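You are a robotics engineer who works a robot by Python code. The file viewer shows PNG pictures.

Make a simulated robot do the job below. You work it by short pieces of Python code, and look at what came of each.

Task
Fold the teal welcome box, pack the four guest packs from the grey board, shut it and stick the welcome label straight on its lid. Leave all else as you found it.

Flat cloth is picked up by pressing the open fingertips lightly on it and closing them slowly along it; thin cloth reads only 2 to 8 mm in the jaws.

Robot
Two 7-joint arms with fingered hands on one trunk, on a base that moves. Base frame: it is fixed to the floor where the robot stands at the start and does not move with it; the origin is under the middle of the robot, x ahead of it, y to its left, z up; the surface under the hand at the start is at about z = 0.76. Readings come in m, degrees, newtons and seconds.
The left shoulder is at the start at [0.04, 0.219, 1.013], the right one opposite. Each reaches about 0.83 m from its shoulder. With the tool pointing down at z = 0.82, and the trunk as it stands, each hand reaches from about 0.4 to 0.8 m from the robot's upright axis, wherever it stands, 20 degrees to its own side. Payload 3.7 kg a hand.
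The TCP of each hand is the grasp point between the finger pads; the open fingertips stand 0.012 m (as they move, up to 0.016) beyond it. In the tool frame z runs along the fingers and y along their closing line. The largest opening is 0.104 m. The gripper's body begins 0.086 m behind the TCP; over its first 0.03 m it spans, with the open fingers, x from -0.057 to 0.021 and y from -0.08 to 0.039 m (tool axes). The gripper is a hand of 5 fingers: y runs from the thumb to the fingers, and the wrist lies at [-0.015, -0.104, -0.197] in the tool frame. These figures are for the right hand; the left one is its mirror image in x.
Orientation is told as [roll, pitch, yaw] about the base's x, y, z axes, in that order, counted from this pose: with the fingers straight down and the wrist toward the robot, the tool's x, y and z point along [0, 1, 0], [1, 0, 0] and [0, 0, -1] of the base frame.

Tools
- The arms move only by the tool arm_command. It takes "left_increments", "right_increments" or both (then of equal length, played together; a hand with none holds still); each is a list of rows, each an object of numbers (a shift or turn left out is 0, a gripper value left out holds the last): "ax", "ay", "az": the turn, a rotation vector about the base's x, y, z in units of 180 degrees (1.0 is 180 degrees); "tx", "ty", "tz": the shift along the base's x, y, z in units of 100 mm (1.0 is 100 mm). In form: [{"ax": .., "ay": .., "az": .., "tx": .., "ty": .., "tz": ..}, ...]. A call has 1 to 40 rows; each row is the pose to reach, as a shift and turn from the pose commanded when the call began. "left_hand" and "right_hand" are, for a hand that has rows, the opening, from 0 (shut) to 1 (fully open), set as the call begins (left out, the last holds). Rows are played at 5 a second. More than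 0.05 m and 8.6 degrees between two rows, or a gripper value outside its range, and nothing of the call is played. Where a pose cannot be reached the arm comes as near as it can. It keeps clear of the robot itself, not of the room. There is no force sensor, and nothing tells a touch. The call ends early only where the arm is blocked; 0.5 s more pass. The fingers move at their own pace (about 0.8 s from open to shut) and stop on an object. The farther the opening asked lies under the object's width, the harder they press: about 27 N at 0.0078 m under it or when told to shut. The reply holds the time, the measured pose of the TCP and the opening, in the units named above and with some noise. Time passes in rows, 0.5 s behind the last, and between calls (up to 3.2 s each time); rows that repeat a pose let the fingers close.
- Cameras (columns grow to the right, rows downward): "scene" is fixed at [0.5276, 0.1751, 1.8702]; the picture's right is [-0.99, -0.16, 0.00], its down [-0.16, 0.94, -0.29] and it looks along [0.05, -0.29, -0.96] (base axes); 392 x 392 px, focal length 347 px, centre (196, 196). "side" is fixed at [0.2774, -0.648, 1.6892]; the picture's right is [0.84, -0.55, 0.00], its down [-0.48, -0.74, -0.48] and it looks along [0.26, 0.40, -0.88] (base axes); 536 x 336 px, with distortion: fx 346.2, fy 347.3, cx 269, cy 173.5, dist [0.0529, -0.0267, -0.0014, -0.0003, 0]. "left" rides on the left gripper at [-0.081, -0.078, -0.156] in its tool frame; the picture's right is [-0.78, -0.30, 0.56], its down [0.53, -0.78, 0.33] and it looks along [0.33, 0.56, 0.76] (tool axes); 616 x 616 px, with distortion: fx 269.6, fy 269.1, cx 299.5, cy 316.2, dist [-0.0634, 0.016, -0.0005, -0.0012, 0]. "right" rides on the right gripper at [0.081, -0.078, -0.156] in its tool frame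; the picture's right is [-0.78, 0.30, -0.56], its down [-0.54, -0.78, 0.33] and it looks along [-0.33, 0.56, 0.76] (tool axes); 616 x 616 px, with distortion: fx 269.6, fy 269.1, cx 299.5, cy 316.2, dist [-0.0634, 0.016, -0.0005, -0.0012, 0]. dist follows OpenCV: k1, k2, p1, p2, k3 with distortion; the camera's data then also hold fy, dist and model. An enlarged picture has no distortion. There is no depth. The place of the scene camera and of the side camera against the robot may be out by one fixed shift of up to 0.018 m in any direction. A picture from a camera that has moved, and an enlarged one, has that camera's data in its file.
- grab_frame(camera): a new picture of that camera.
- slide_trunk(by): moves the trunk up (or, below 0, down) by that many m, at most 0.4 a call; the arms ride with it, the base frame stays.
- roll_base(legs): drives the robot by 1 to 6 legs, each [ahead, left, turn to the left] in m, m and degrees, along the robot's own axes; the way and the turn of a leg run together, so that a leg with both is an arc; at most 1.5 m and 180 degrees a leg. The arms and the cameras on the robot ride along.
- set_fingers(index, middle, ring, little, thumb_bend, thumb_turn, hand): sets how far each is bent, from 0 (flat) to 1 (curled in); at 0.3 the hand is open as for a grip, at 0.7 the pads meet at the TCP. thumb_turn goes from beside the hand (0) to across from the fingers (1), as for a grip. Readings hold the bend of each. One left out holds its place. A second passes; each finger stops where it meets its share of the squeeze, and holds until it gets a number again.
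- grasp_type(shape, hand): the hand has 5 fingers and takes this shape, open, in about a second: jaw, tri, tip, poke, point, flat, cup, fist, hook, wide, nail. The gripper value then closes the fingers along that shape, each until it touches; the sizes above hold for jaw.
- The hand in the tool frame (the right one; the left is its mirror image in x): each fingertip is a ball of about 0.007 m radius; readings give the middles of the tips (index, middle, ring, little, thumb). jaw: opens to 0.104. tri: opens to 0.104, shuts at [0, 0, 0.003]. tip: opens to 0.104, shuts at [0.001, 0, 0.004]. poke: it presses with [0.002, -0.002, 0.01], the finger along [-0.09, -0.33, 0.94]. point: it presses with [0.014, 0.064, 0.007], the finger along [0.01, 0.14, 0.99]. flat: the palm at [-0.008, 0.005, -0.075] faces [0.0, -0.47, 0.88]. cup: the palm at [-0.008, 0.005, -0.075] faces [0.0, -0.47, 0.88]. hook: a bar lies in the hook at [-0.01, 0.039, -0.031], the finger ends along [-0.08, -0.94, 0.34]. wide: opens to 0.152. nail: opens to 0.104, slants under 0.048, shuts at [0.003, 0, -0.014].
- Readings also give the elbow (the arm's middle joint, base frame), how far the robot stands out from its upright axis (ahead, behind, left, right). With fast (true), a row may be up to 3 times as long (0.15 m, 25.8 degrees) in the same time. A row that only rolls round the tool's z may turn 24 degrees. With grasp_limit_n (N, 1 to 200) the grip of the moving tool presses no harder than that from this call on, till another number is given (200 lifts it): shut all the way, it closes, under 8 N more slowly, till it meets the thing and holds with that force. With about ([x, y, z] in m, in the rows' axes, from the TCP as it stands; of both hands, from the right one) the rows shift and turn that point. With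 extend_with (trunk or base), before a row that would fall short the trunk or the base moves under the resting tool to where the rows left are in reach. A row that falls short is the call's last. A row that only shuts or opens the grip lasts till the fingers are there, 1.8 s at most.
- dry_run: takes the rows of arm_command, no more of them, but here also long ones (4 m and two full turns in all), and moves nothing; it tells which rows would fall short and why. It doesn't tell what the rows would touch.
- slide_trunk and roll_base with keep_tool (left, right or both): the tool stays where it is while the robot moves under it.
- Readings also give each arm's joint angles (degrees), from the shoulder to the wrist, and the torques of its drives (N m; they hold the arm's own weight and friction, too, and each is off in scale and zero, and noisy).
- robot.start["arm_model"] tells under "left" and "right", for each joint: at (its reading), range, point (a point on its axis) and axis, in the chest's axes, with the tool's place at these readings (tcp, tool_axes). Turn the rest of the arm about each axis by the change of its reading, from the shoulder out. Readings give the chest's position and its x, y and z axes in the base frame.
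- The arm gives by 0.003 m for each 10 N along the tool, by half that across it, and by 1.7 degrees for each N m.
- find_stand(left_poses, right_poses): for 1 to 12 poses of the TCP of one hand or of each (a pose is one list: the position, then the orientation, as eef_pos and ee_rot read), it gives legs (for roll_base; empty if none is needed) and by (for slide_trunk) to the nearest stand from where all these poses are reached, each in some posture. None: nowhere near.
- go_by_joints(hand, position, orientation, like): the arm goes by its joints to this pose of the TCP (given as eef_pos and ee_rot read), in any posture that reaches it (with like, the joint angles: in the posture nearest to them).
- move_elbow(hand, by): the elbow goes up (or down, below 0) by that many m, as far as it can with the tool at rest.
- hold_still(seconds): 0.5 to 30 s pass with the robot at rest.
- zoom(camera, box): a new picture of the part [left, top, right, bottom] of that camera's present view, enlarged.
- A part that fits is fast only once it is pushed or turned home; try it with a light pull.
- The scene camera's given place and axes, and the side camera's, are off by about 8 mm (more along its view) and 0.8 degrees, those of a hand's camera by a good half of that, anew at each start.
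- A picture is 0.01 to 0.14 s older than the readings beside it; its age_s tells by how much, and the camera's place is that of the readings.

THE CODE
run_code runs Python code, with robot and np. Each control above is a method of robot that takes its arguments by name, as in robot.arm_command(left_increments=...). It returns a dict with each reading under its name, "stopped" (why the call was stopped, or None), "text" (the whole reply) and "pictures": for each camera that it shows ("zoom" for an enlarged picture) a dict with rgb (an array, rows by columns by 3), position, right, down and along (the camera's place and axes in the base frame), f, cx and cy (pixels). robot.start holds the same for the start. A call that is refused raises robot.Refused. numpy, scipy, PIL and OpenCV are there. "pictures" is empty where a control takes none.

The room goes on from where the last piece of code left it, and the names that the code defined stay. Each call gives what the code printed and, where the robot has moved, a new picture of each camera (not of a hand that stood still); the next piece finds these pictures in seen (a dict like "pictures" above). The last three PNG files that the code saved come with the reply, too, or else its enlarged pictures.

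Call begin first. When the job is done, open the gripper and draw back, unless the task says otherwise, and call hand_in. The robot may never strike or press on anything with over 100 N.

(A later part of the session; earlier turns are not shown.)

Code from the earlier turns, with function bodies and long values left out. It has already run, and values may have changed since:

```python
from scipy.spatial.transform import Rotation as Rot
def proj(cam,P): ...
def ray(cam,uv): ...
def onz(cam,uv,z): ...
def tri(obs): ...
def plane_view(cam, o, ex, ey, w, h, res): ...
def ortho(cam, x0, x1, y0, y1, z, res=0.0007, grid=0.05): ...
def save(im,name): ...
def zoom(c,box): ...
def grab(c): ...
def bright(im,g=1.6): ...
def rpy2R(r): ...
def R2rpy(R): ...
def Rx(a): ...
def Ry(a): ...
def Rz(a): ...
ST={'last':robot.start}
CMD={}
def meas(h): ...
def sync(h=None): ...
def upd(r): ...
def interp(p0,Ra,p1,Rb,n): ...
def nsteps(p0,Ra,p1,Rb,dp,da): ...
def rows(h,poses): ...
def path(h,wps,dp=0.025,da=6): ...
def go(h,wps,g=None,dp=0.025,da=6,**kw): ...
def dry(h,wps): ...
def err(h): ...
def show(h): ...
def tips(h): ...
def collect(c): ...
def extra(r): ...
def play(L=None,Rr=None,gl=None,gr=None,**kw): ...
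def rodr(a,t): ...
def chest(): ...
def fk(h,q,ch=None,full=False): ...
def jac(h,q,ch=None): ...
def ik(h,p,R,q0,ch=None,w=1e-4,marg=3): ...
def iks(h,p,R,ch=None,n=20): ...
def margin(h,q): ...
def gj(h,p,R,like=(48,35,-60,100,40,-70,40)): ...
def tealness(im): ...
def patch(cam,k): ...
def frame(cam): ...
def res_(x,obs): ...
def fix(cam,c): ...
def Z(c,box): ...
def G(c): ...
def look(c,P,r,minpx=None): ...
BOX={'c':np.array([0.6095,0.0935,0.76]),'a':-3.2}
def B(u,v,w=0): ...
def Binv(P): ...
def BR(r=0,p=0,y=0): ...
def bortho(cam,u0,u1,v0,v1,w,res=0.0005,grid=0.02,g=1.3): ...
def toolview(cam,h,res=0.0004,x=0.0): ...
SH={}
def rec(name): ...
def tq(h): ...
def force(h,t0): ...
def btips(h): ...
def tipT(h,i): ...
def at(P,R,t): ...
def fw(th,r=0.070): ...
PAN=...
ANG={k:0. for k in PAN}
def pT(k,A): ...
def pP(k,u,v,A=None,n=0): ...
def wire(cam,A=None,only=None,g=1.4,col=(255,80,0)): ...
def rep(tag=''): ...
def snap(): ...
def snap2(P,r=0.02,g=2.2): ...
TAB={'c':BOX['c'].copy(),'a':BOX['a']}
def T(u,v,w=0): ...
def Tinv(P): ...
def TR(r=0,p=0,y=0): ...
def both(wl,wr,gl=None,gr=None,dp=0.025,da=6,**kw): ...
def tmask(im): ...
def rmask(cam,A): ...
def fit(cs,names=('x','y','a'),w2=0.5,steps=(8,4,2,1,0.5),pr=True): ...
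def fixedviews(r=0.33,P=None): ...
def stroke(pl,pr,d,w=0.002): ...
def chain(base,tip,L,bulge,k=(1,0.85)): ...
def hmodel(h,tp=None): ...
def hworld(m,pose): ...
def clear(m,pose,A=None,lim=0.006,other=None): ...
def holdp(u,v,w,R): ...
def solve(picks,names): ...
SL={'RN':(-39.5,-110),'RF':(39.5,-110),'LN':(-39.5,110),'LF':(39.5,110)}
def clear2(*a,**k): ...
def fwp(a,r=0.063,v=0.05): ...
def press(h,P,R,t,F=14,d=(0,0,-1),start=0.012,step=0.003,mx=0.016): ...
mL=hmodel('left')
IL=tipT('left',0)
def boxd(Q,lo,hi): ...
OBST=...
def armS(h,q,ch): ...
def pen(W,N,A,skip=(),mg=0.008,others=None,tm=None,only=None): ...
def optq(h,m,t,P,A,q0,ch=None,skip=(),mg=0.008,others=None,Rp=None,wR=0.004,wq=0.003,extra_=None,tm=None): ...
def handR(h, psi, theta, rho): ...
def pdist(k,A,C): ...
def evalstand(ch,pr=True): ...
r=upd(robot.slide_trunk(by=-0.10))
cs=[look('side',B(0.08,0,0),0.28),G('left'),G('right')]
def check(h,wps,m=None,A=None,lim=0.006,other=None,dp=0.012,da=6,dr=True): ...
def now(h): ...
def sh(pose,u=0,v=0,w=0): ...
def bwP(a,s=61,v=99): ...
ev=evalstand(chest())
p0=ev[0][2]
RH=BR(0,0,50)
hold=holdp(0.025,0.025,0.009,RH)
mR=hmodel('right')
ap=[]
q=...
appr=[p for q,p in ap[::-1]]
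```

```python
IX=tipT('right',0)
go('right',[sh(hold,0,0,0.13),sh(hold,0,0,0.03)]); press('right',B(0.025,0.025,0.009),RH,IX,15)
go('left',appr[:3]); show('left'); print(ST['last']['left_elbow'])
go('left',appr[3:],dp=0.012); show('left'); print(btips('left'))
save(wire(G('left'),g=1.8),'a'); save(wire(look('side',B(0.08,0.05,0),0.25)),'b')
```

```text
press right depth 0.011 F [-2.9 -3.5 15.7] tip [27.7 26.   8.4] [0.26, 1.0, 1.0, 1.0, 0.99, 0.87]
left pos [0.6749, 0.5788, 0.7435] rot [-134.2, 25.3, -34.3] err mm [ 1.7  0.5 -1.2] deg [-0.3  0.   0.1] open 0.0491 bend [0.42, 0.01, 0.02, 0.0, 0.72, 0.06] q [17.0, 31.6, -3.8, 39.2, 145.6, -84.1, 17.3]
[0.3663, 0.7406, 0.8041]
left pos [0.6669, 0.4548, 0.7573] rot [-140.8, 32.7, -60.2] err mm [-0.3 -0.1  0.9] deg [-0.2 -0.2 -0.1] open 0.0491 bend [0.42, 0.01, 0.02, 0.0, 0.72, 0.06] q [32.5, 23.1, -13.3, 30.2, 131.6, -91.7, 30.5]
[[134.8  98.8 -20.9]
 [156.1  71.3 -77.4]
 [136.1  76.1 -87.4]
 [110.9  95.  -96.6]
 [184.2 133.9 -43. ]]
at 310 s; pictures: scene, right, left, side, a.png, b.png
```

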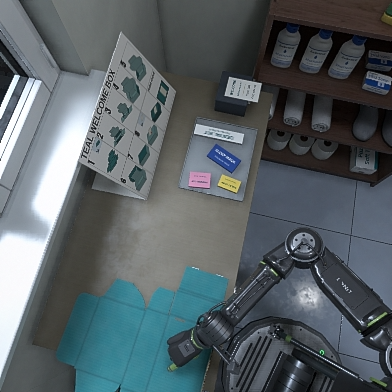

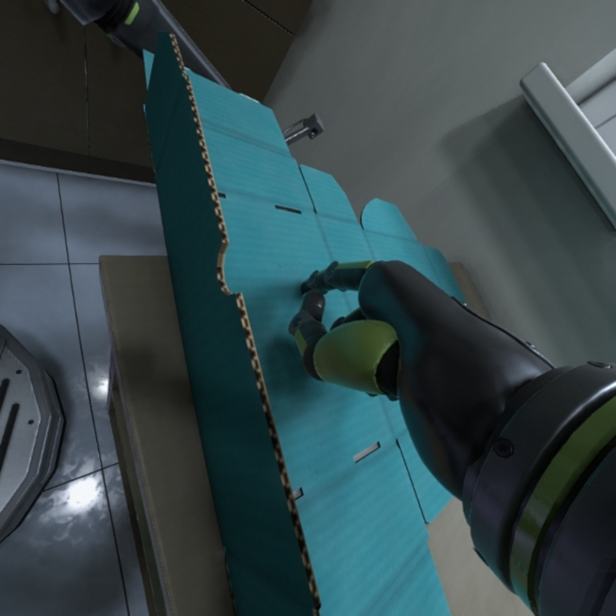

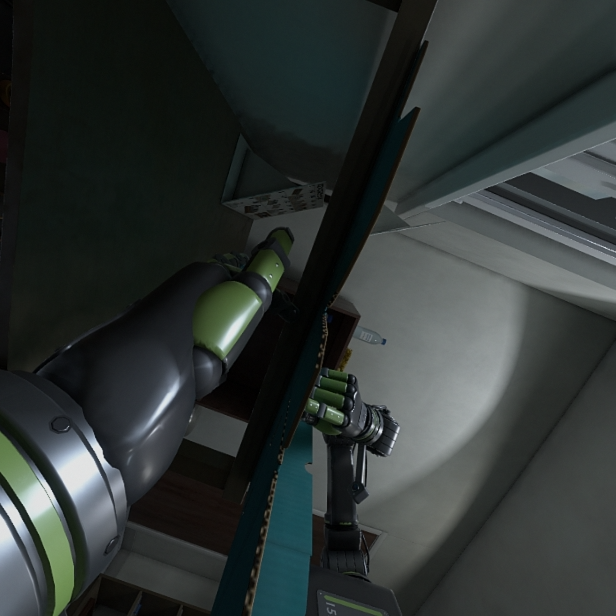

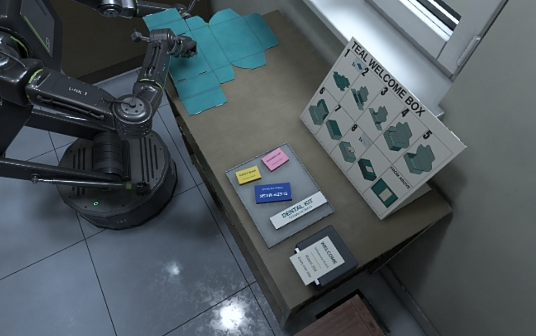

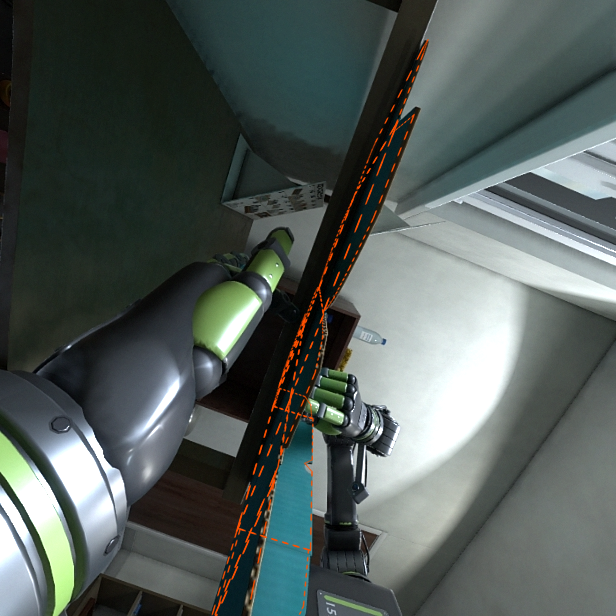

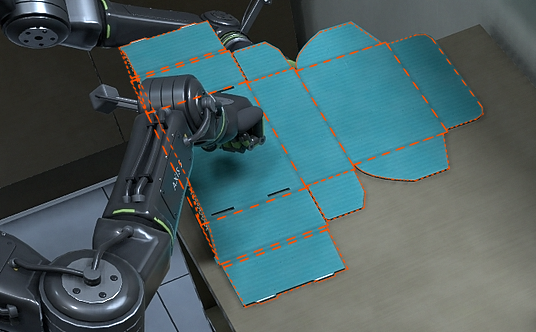

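```python
from scipy.spatial.transform import Slerp
def slerp(keys,Rs): 
    s=Slerp(keys,Rot.from_matrix(np.array(Rs))); return lambda a:s(np.clip(a,keys[0],keys[-1])).as_matrix()
bR=slerp([e[0] for e in ev],[e[2][1] for e in ev])
def bw(a,s=61,v=99): return at(bwP(a,s,v),bR(a),IL)
go('left',[bw(a) for a in range(0,46,5)],dp=0.01); print(err('left')[0],btips('left')[0],ST['last']['left_bend'],btips('right')[0])
save(wire(G('left'),{'back':45},g=1.8),'a'); save(wire(look('side',B(0.08,0.05,0.05),0.25),{'back':45}),'b')
```

```text
[-0.1028  1.4746 -3.2995] [125.5  99.6  33.8] [0.41, 0.01, 0.02, 0.0, 0.72, 0.06] [27.2 26.3  6.9]
at 313 s; pictures: scene, left, side, a.png, b.png
```

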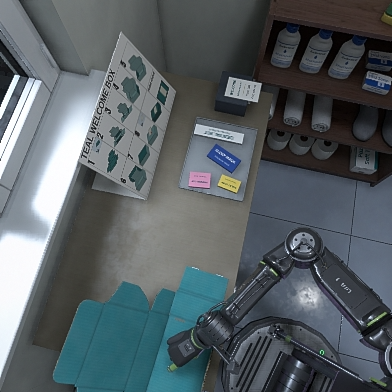

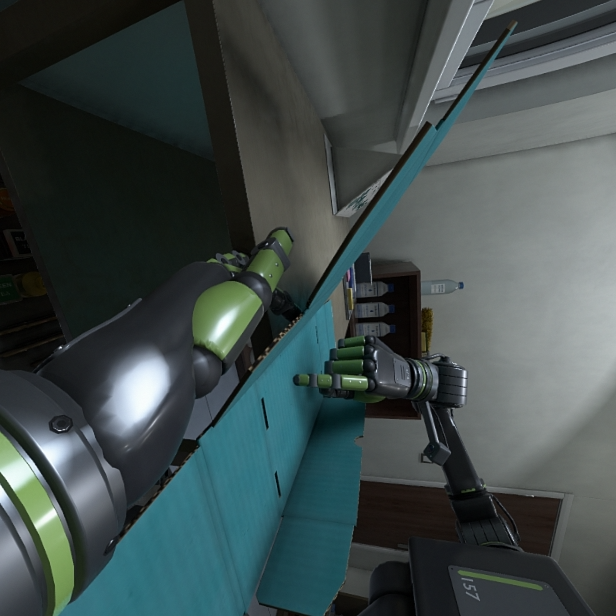

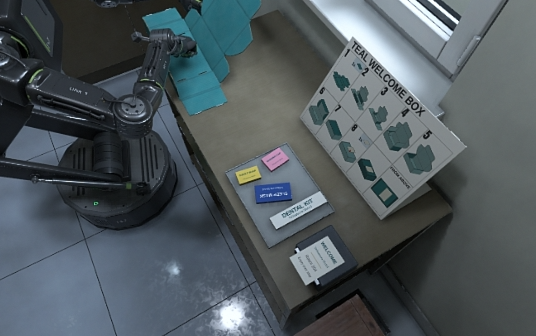

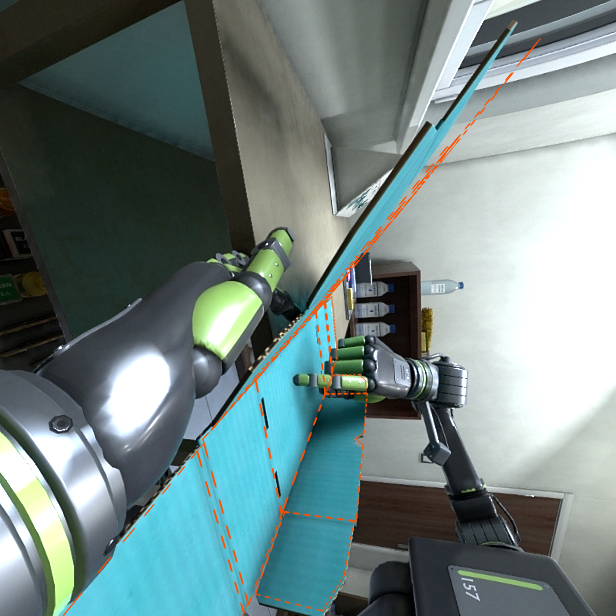

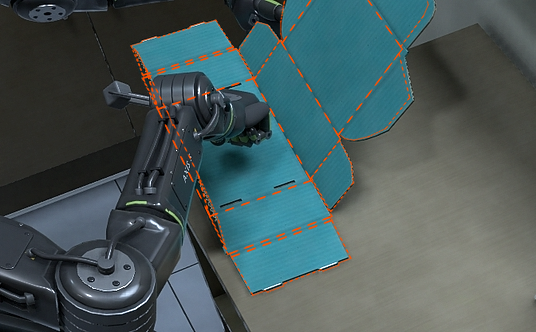

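```python
go('left',[bw(a) for a in range(50,96,5)],dp=0.01); print(err('left')[0],btips('left')[0],ST['last']['left_bend'],btips('right')[0])
save(wire(G('left'),{'back':93},g=1.8),'a'); save(wire(look('side',B(0.05,0.05,0.1),0.25),{'back':93}),'b'); save(wire(G('right'),{'back':93}),'c')
```

```text
[ 2.1685 -0.6742  1.548 ] [ 79.6 100.1  67.1] [0.43, 0.01, 0.02, 0.0, 0.72, 0.06] [26.7 26.6  6.9]
at 316 s; pictures: scene, right, left, side, a.png, b.png, c.png
```

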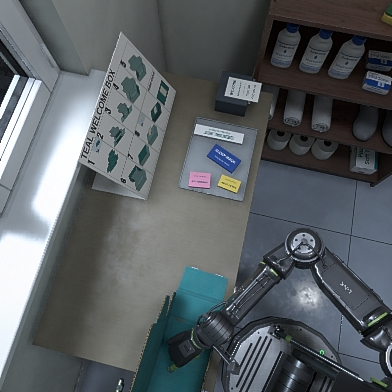

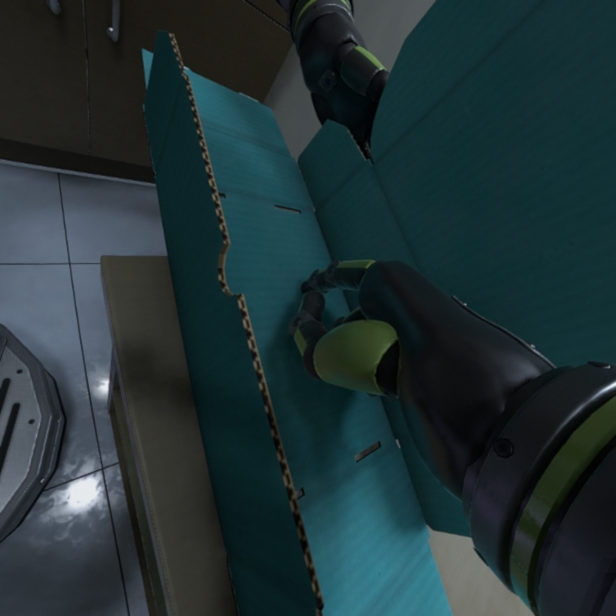

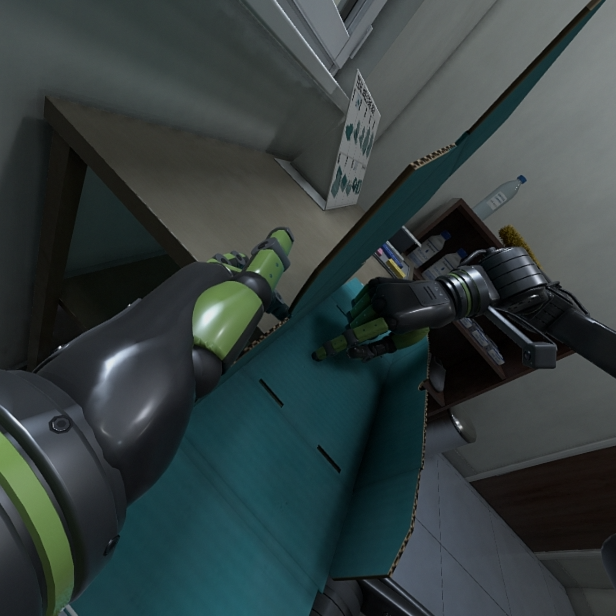

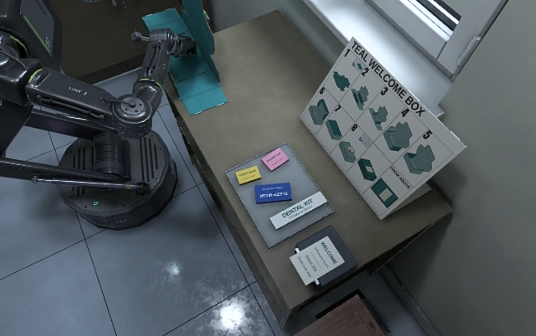

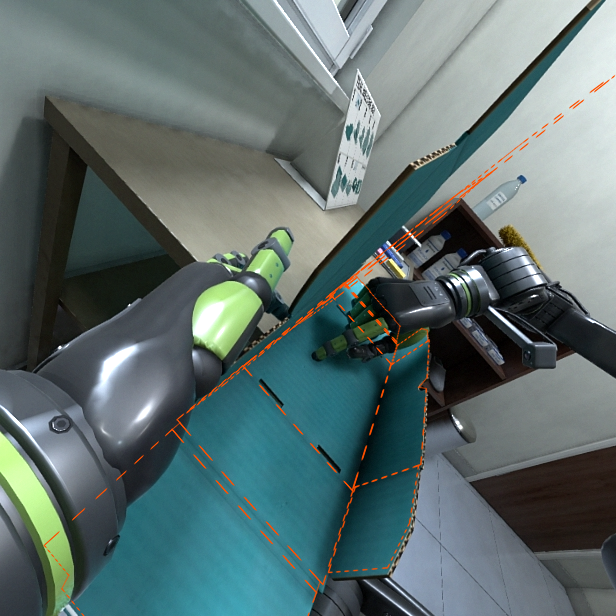

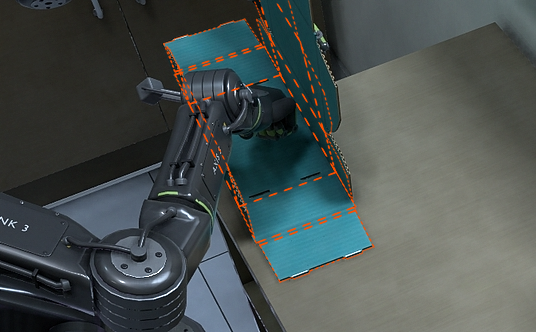

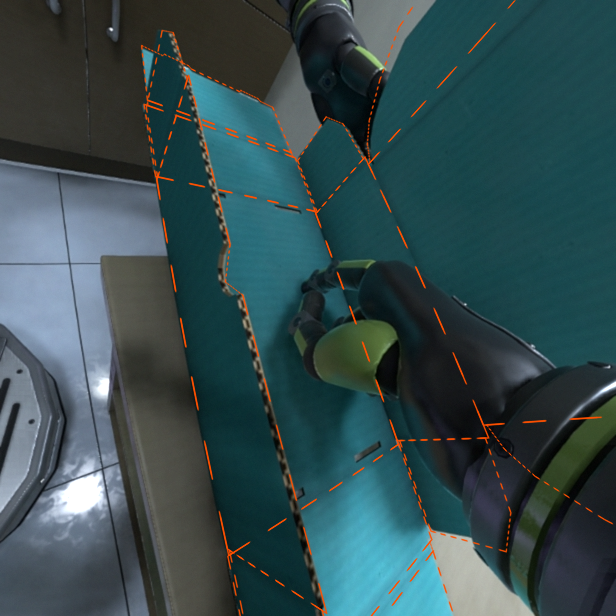

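```python
go('left',[bw(a) for a in range(90,44,-5)],dp=0.01)
ANG['back']=55; ANG['lid']=-10
c1=G('left'); save(wire(c1,g=1.8),'a')
A2={'back':138,'lid':-6}
SIDE={k:1 for k in('back','lid','tuck','dL','dR','eBR','eBL')}
q0=np.array(ST['last']['right_joint angles'])
mJ=hmodel('right',SH['jaw1'][1]); MJ=SH['jaw1'][1][1]
for nm,m,t,sk,Rp in (('point',mR,IX,('index3',),BR(0,-15,85)),('jaw',mJ,MJ,('index3','middle3','ring3'),BR(0,0,15))):
    for u in (-0.025,-0.04):
        P=B(u,0.02,0.0095); q,_=ik('right',P-Rp@t,Rp,q0)
        q,pose,e1,c_=optq('right',m,t,P,A2,q,skip=sk,Rp=Rp,mg=0.005)
        print(nm,u,q.round(0),(R2rpy(pose[1])-[0,0,BOX['a']]).round(0),round(e1,1),round(c_,1),clear2(m,pose,A2))
SIDE={}
```

```text
point -0.025 [ 62.  38. -86.  94. 124. -36. -28.] [ 37. -14.  46.] 4.6 40.0 {'base': (('little2',), -4.7), 'front': (('thumb1',), -1.4), 'back': (('palm',), 2.4), 'lid': (('palm',), 2.4), 'eFR': (('wrist',), -7.2), 'dR': (('wrist',), -4.0), 'TABLE': (('little2',), -2.7)}
point -0.04 [ 54.  36. -77.  90. 127. -44. -58.] [ 20. -27.  65.] 4.0 40.7 {'base': (('middle2',), -4.5), 'front': (('thumb1',), -0.2), 'back': (('palm',), -2.9), 'lid': (('palm',), -4.2), 'eFR': (('wrist',), -3.1), 'dR': (('wrist',), 0.2), 'TABLE': (('middle2',), -2.5)}
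jaw -0.025 [ 66.  15. -87. 122.  33. -91.  74.] [-1.  1. 13.] 0.0 0.3 {'base': (('middle3',), 0.5), 'lid': (('palm',), 5.0), 'TABLE': (('middle3',), 2.5)}
jaw -0.04 [ 66.  15. -85. 122.  39. -93.  75.] [ 0.  5. 12.] 0.0 0.8 {'base': (('middle3',), 0.5), 'front': (('index1',), 4.9), 'tuck': (('wrist',), 5.0), 'TABLE': (('middle3',), 2.5)}
at 318 s; pictures: scene, right, left, side, a.png
```

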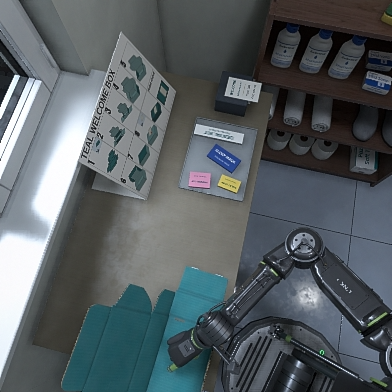

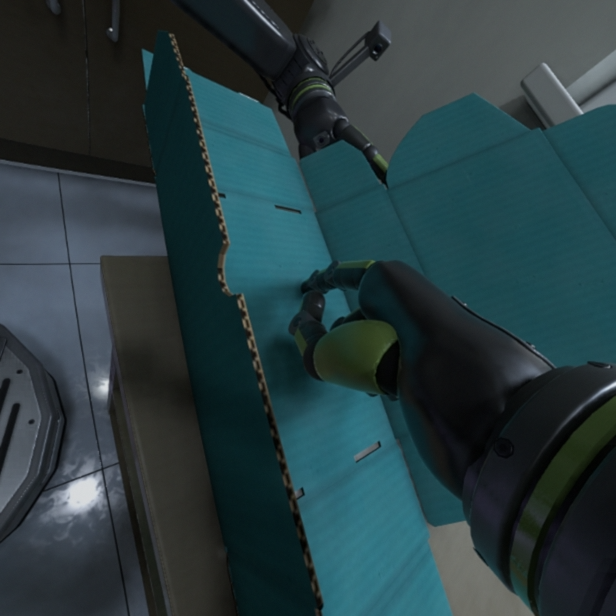

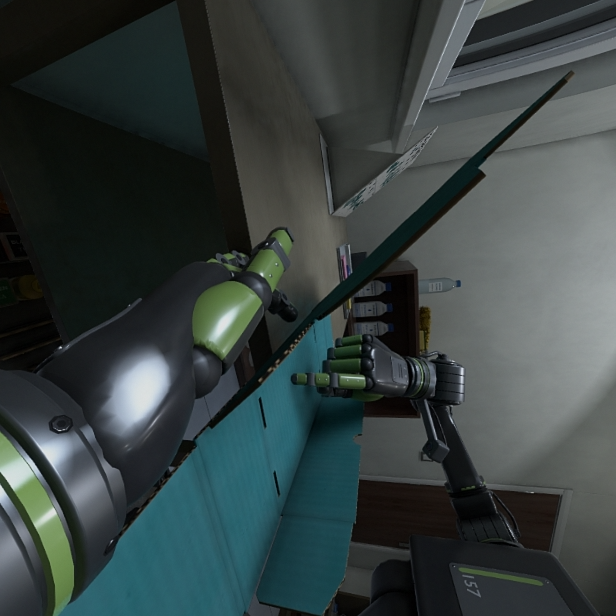

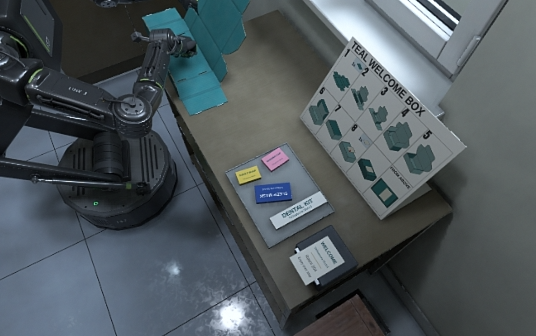

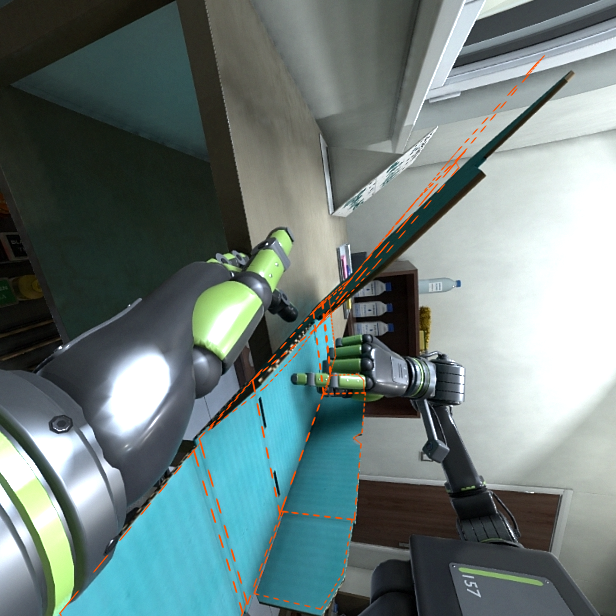

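```python
ANG['back']=58; ANG['lid']=-9
go('right',[sh(CMD['right'],0,0,0.03),sh(CMD['right'],-0.04,-0.02,0.13)],dp=0.02)
upd(robot.grasp_type(shape='jaw',hand='right')); go('right',[(None,None)]*3,g=1.0)
RH=BR(0,2,13); MJ=tipT('right',1); hp=at(B(-0.033,0.015,0.0095),RH,MJ)
check('right',[sh(hp,0,0,0.11),hp])
go('right',[sh(hp,0,0,0.11),sh(hp,0,0,0.02)]); press('right',B(-0.033,0.015,0.0095),RH,MJ,15); print(btips('right'))
go('left',[bw(a,62) for a in range(50,121,5)],dp=0.01); print(err('left')[0],btips('left')[0],btips('right')[1])
save(wire(G('left'),{'back':118},g=1.8),'a')
```

```text
right clear {'base': ('middle3', 0.5, '17/17'), 'table': ('middle3', 2.5, '17/17')} margin 18 ikerr 0.0 q [ 77.  16. -96. 124.  39. -84.  84.]
   every row is in reach
press right depth 0.0062 F [-3.3 -2.2 17. ] tip [-36.9  29.4  11.7] [0.3, 0.3, 0.3, 0.3, 0.3, 0.97]
[[ -36.9   29.4   11.7]
 [ -32.1   12.4   11. ]
 [ -28.4   -2.9   14.5]
 [ -26.1  -19.1   33.9]
 [-150.3   -3.2   14.2]]
[-0.3263  0.6639 -0.8219] [54.4 99.  59.7] [-32.1  13.3  10.7]
at 332 s; pictures: scene, right, left, side, a.png
```

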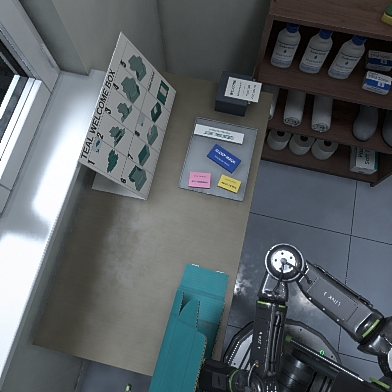

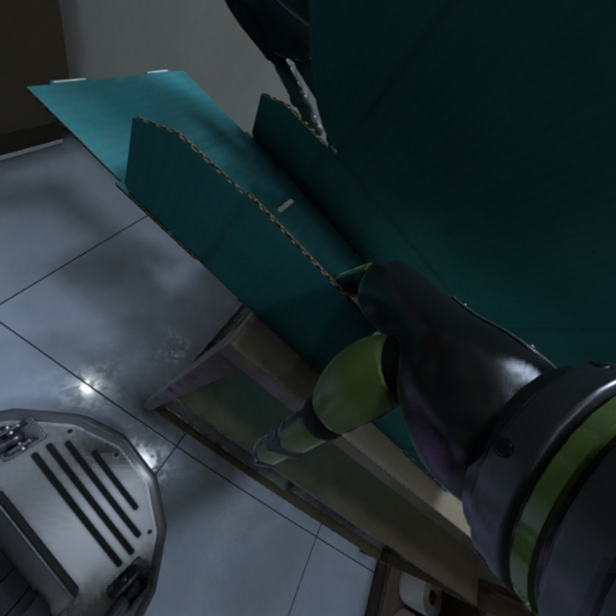

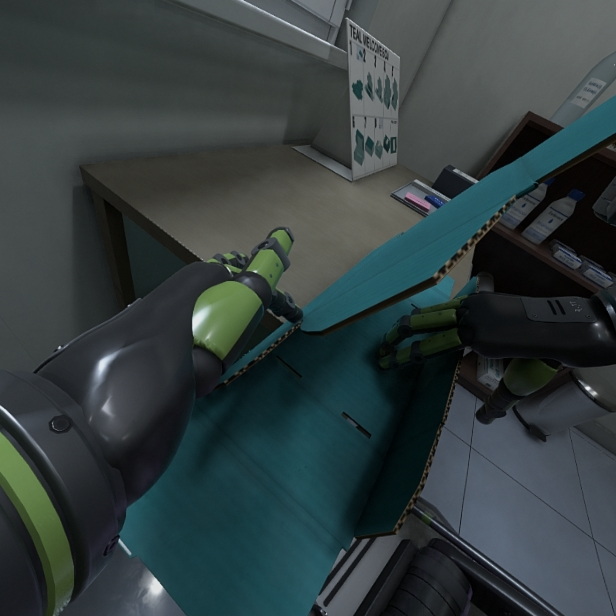

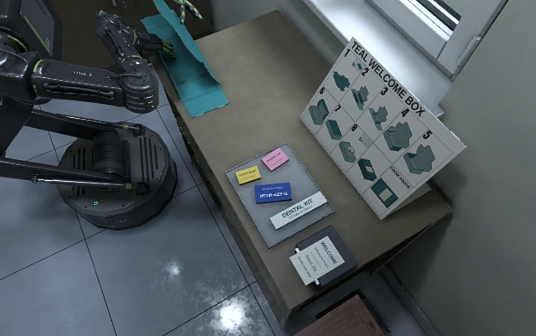

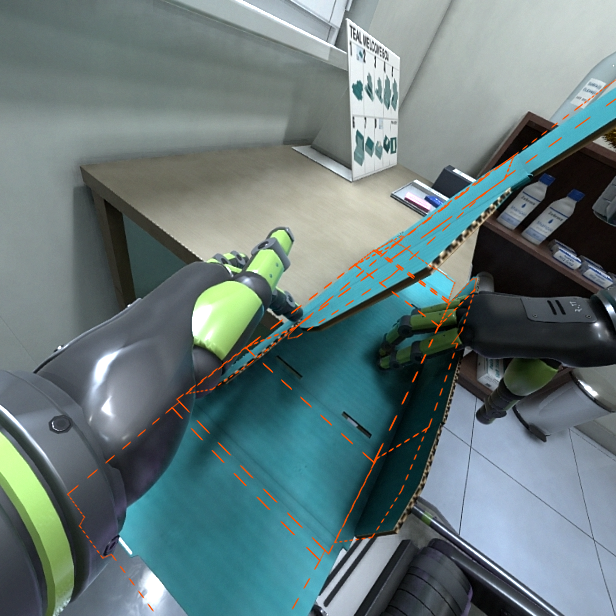

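```python
a=look('left',B(0.0,0.09,0.04),0.12); b=look('scene',B(0,-0.18,0.03),0.15); c=look('side',B(0,-0.1,0.05),0.2)
ANG['back']=120
save(wire(a,g=2.2),'a');save(wire(b),'b');save(wire(c),'c'); cs=[a,b,c]
```

```text
at 332 s; pictures: a.png, b.png, c.png
```

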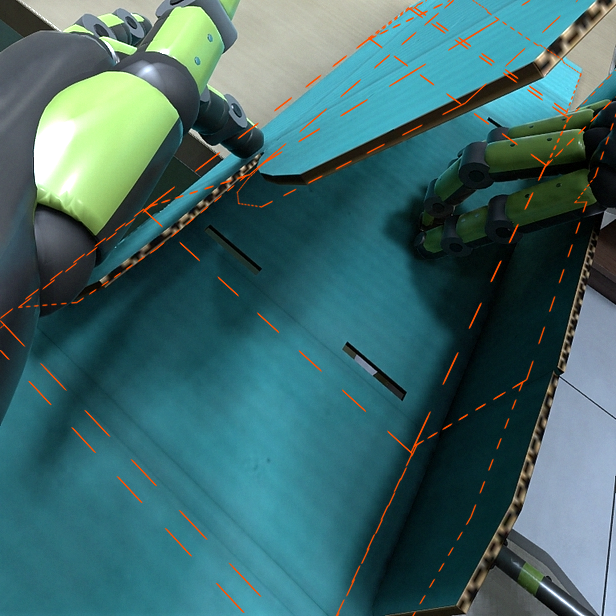

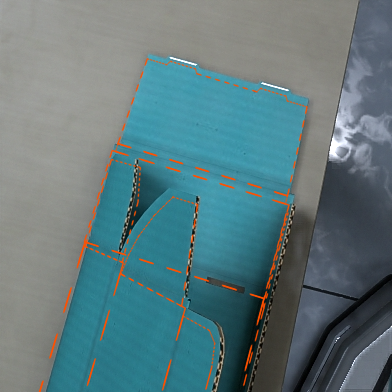

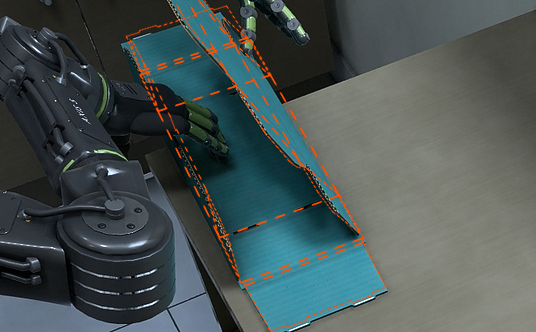

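```python
solve([(a,'base',SL['LF'],(234,249)),(a,'base',SL['LN'],(375,371)),(b,'base',SL['RN'],(226,285)),(b,'iR',(39,-271),(184,61)),(b,'iR',(-39,-271),(275,86)),(c,'iR',(39,-271),(364,300)),
(a,'eFL',(-145.5,113),(557,372)),(a,'eBL',(145.5,113),(260,155)),(a,'eBL',(142.5,158),(160,243)),(a,'dL',(263,169),(540,68)),(b,'dR',(263,-169),(197,198))],['x','y','a','front','back','lid'])
save(wire(a,g=2.2),'a')
```

```text
box in T [-85.  233.1   0. ] rot -1.83 {'front': 92.7, 'back': 111.0, 'lid': 3.0} res mm [4.6 4.  0.5 0.5 0.7 1.7 3.4 1.9 4.9 4.6 2.7]
at 332 s; pictures: a.png
```

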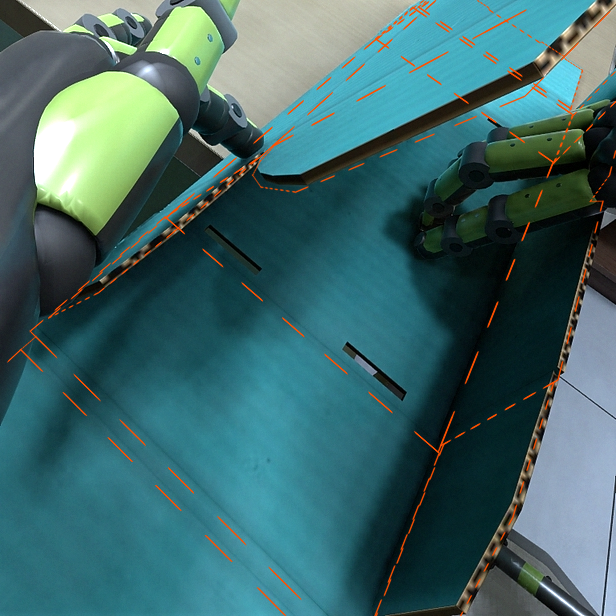

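```python
go('right',[sh(CMD['right'],0,0,-0.003)],dp=0.003)
go('left',[bw(a_,60,97) for a_ in (113,117,121,125,129,134)],dp=0.005); print(err('left')[0],btips('left')[0],btips('right')[1],ST['last']['left_bend'])
ANG['back']=133
a=look('left',B(0.0,0.09,0.04),0.12); b=look('scene',B(0,-0.18,0.03),0.15)
save(wire(a,g=2.2),'a');save(wire(b),'b')
```

```text
[1.9895 1.8433 0.7075] [ 39.9 100.1  54.1] [-26.4  19.3  11. ] [0.43, 0.01, 0.02, 0.0, 0.72, 0.06]
at 334 s; pictures: scene, left, side, a.png, b.png
```

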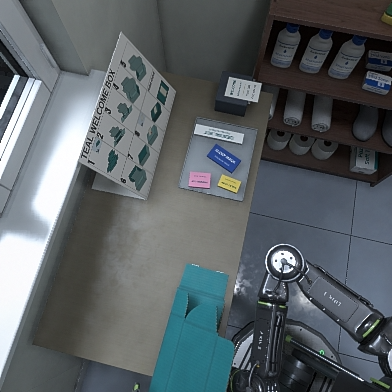

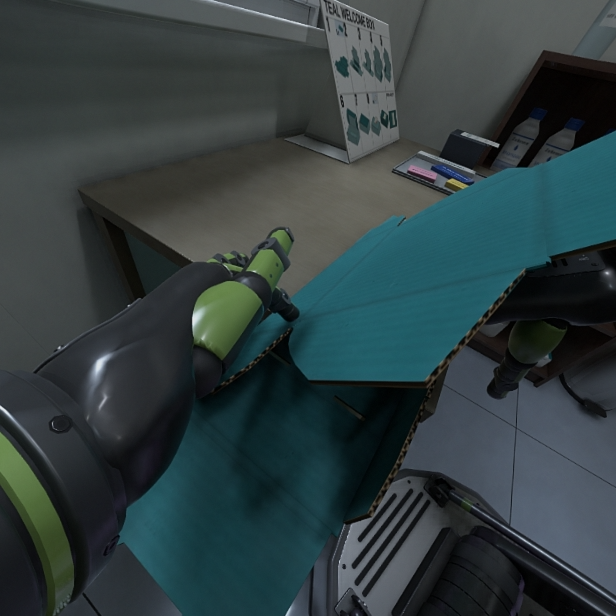

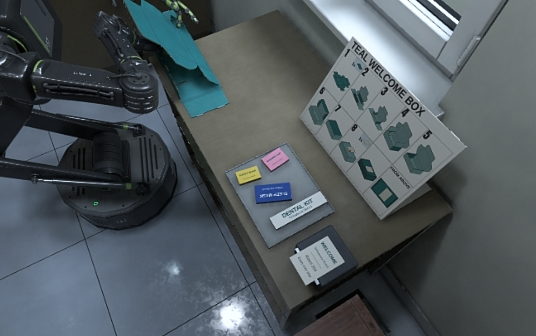

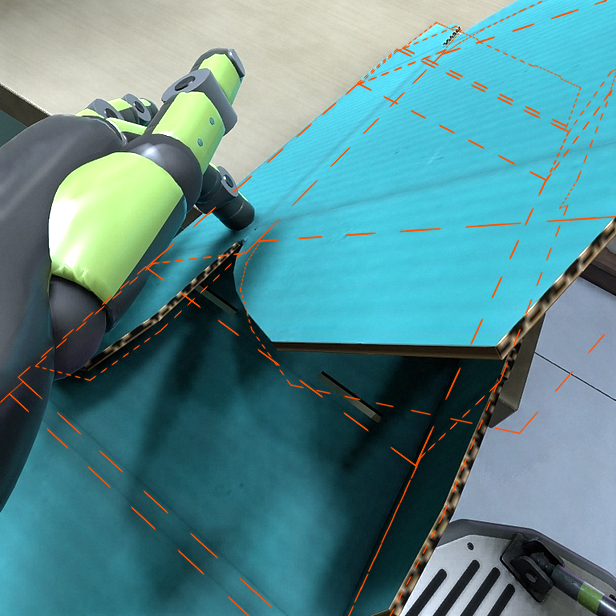

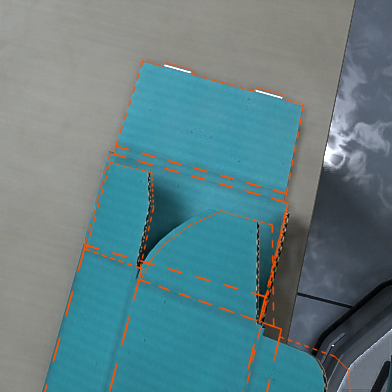

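```python
go('left',[bw(a_,60,97) for a_ in (137,140,140)],dp=0.005); print(err('left')[0],btips('left')[0])
go('left',[bw(a_,60,99) for a_ in range(135,74,-6)],dp=0.01)
ANG['back']=91;ANG['lid']=-5
a=look('left',B(0.0,0.09,0.06),0.15); b=look('scene',B(0,-0.18,0.03),0.15); c=G('right')
save(wire(a,g=2.0),'a');save(wire(b),'b');save(wire(c,g=2),'c')
```

```text
[ 2.3626  2.4816 -0.8157] [37.  99.7 48.9]
at 338 s; pictures: scene, left, side, a.png, b.png, c.png
```

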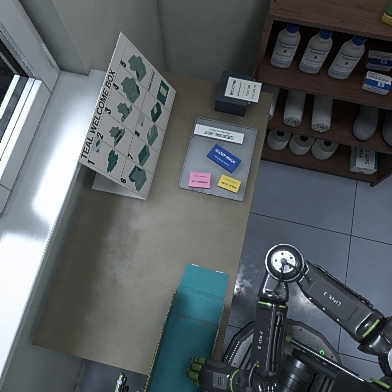

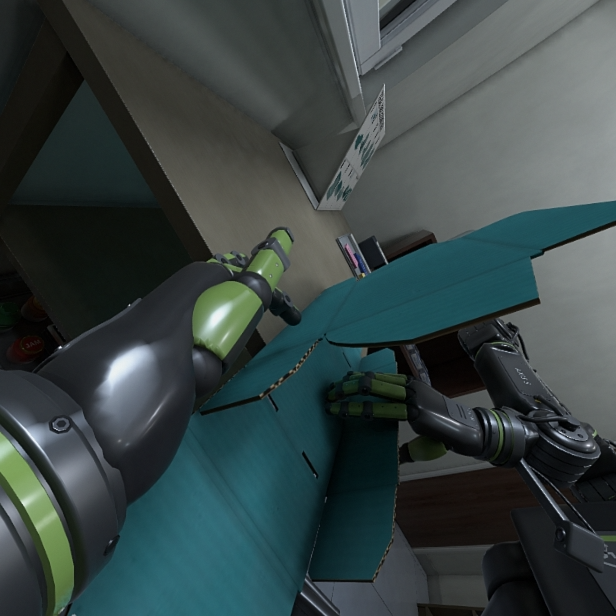

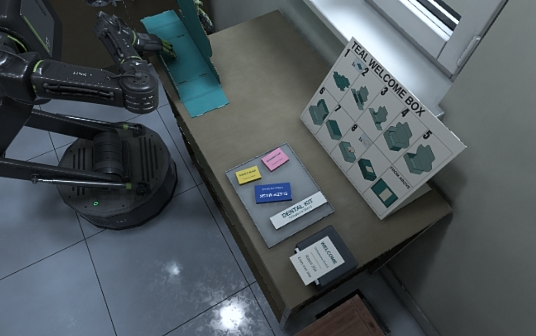

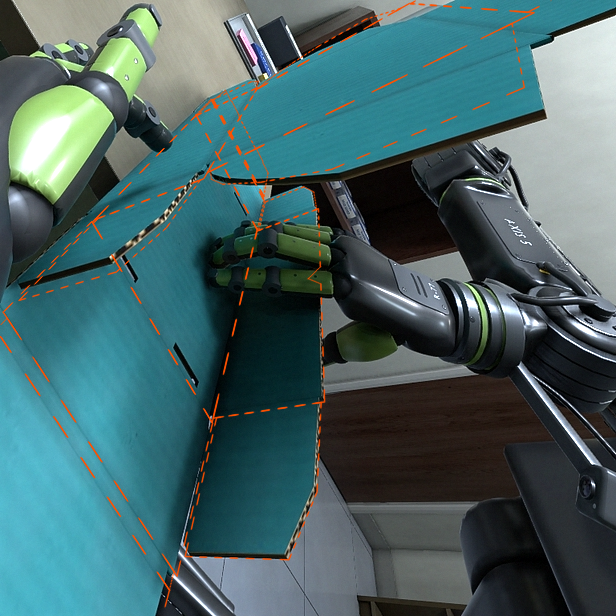

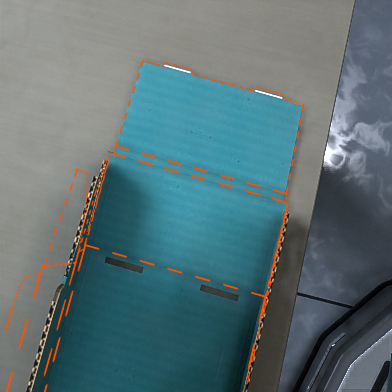

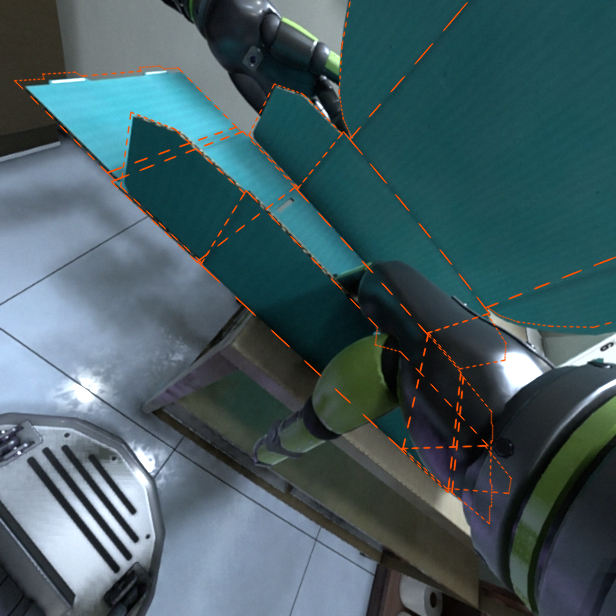

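```python
LOG=[]
def upd(r):
    if 'left_eef_pos' in r:
        ST['last']=r; LOG.append({k:r[k] for k in r if k.endswith(('angles','torques')) or k=='chest axes'})
    if r.get('stopped'): print('STOPPED:',r['stopped'])
    return r
ANG['back']=89;ANG['lid']=3;ANG['oL']=-2
w1=[sh(CMD['left'],0.005,0.13,0.03),(B(0.02,0.33,0.16),BR(-40,0,-40)),(B(-0.12,0.28,0.22),BR(0,-10,-30))]
check('left',w1)
w2=[sh(CMD['right'],0,0,0.10),(B(-0.16,-0.12,0.20),BR(0,-10,30))]
check('right',w2)
```

```text
left clear {} margin 3 ikerr 0.0452 q [-61.  71. 102. 141. 109. -80.  19.]
   left hand would fall short: row 8 (row 8: joint 4 at its end (1 is at the shoulder); short by 0.032 m and 8.0 degrees; the last pose is in reach with the trunk moved by -0.1 m; with extend_with the robot looks for a place from which the rows are in reach)
right clear {'base': ('middle3', 3.0, '1/25'), 'table': ('middle3', 5.0, '1/25')} margin 3 ikerr 0.026 q [ 73.  55. -45. 141.  84. -81.  37.]
   right hand would fall short: row 3 (row 3: joint 4 at its end (1 is at the shoulder); short by 0.08 m and 9.0 degrees; the last pose is in reach with the trunk moved by -0.1 m; with extend_with the robot looks for a place from which the rows are in reach)
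at 338 s; pictures: scene, side
```

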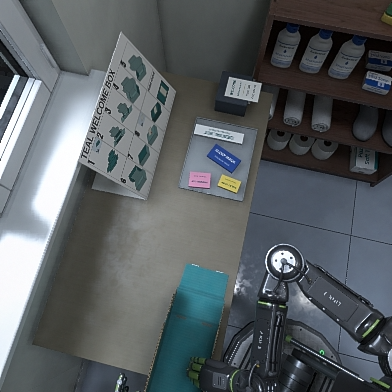

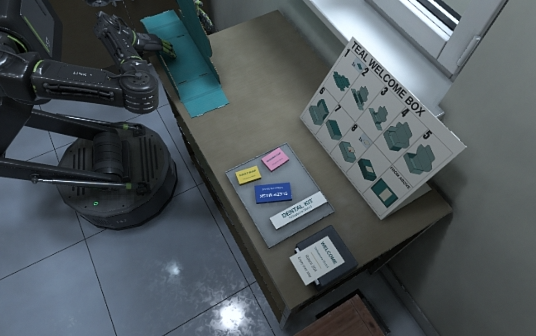

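```python
w1=[sh(CMD['left'],0.005,0.13,0.03),(B(0.02,0.33,0.16),BR(-40,0,-40))]
go('left',w1,dp=0.02); go('right',[sh(CMD['right'],0,0,0.03),sh(CMD['right'],0,0,0.115)],dp=0.02)
r=upd(robot.roll_base(legs=[[-0.14,0,0]])); print(extra(r),r['robot x, y, heading'])
r=upd(robot.slide_trunk(by=0.08)); sync()
def drive(x,y,hd):
    bx,by,bh=ST['last']['robot x, y, heading']; d=Rz(-bh)@np.array([x-bx,y-by,0]); legs=[]
    if abs(hd-bh)>0.7:
        legs.append([0,0,float(hd-bh)]); d=Rz(-hd)@np.array([x-bx,y-by,0])
    if np.linalg.norm(d)>0.004: legs.append([float(d[0]),float(d[1]),0])
    r=upd(robot.roll_base(legs=legs)); print(extra(r),r['robot x, y, heading'],r['chest position']); sync()
print(meas('left')[0],meas('right')[0],ST['last']['left_elbow'])
go('left',[(meas('left')[0]+[-0.03,-0.12,0],TR(0,0,-40))])
drive(-0.03,0.25,-3.2); show('left');show('right')
```

```text
[] [-0.0237, 0.4773, -19.7]
[0.456  0.7074 0.9961] [0.3214 0.4053 0.9577] [0.2124, 0.9353, 1.0273]
[] [-0.0304, 0.2503, -3.2] [-0.0291, 0.2545, 1.1445]
left pos [0.3688, 0.4881, 0.999] rot [0.0, 0.1, -26.9] err mm [0. 0. 0.] deg [0. 0. 0.] open 0.049 bend [0.45, 0.01, 0.02, 0.0, 0.72, 0.06] q [38.4, 69.0, -18.1, 134.3, 74.7, -84.8, 27.9]
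right pos [0.3219, 0.2835, 0.9585] rot [0.0, 2.0, 23.1] err mm [0. 0. 0.] deg [0. 0. 0.] open 0.1017 bend [0.3, 0.3, 0.3, 0.3, 0.3, 0.97] q [87.4, 16.1, -84.5, 126.6, 55.9, -90.9, 82.1]
at 353 s; pictures: scene, right, left, side
```

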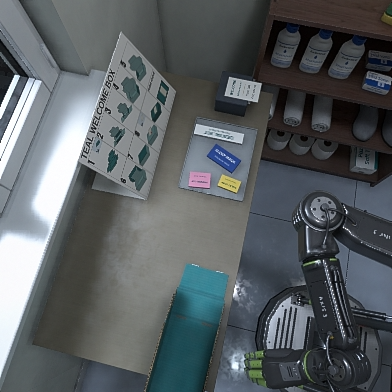

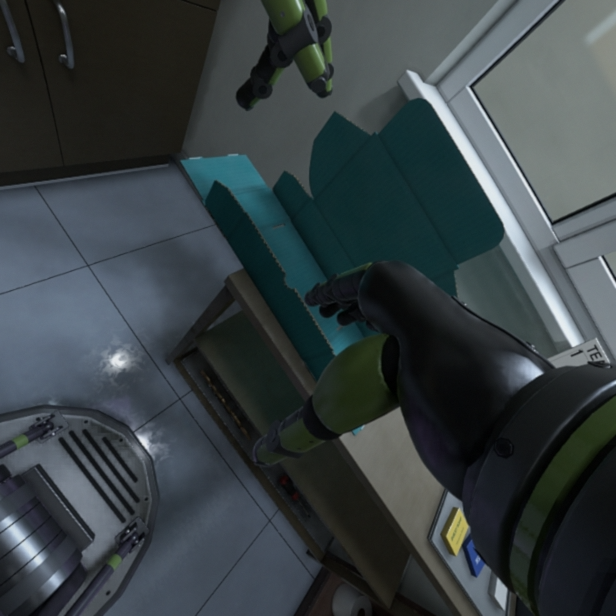

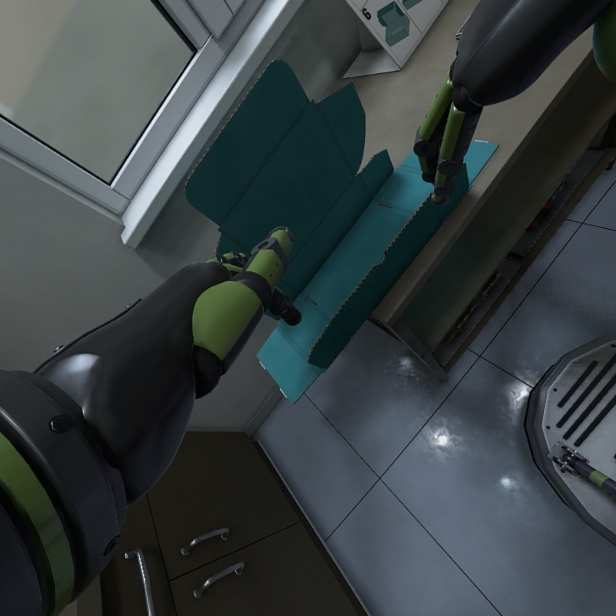

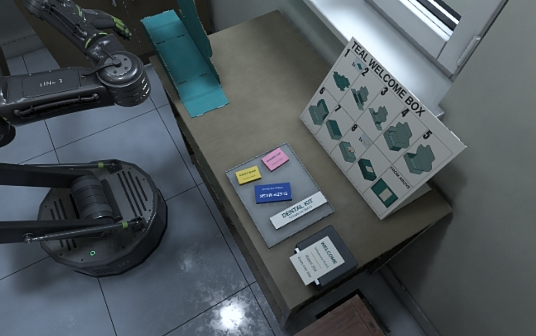

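```python
go('left',[(T(-0.2,0.47,0.22),TR(0,0,-40))])
cs=[look('left',B(0,0,0.05),0.2),look('scene',B(0,-0.1,0.03),0.2)]
save(wire(cs[0],g=1.8),'a'); save(wire(cs[1]),'b')
gp=(B(-0.0745,0.0,0.04),BR(0,0,0))
go('right',[(None,None)]*2,g=0.4)
check('right',[sh(gp,0,0,0.08),gp,(T(-0.21,0.06,0.04),TR())],lim=0.0)
```

```text
right clear {'front': ('index2', -8.1, '33/38'), 'eFR': ('index2', -9.4, '33/38')} margin 19 ikerr 0.0 q [  74.   31. -102.  117.   31.  -80.   97.]
   every row is in reach
at 357 s; pictures: scene, right, left, side, a.png, b.png
```

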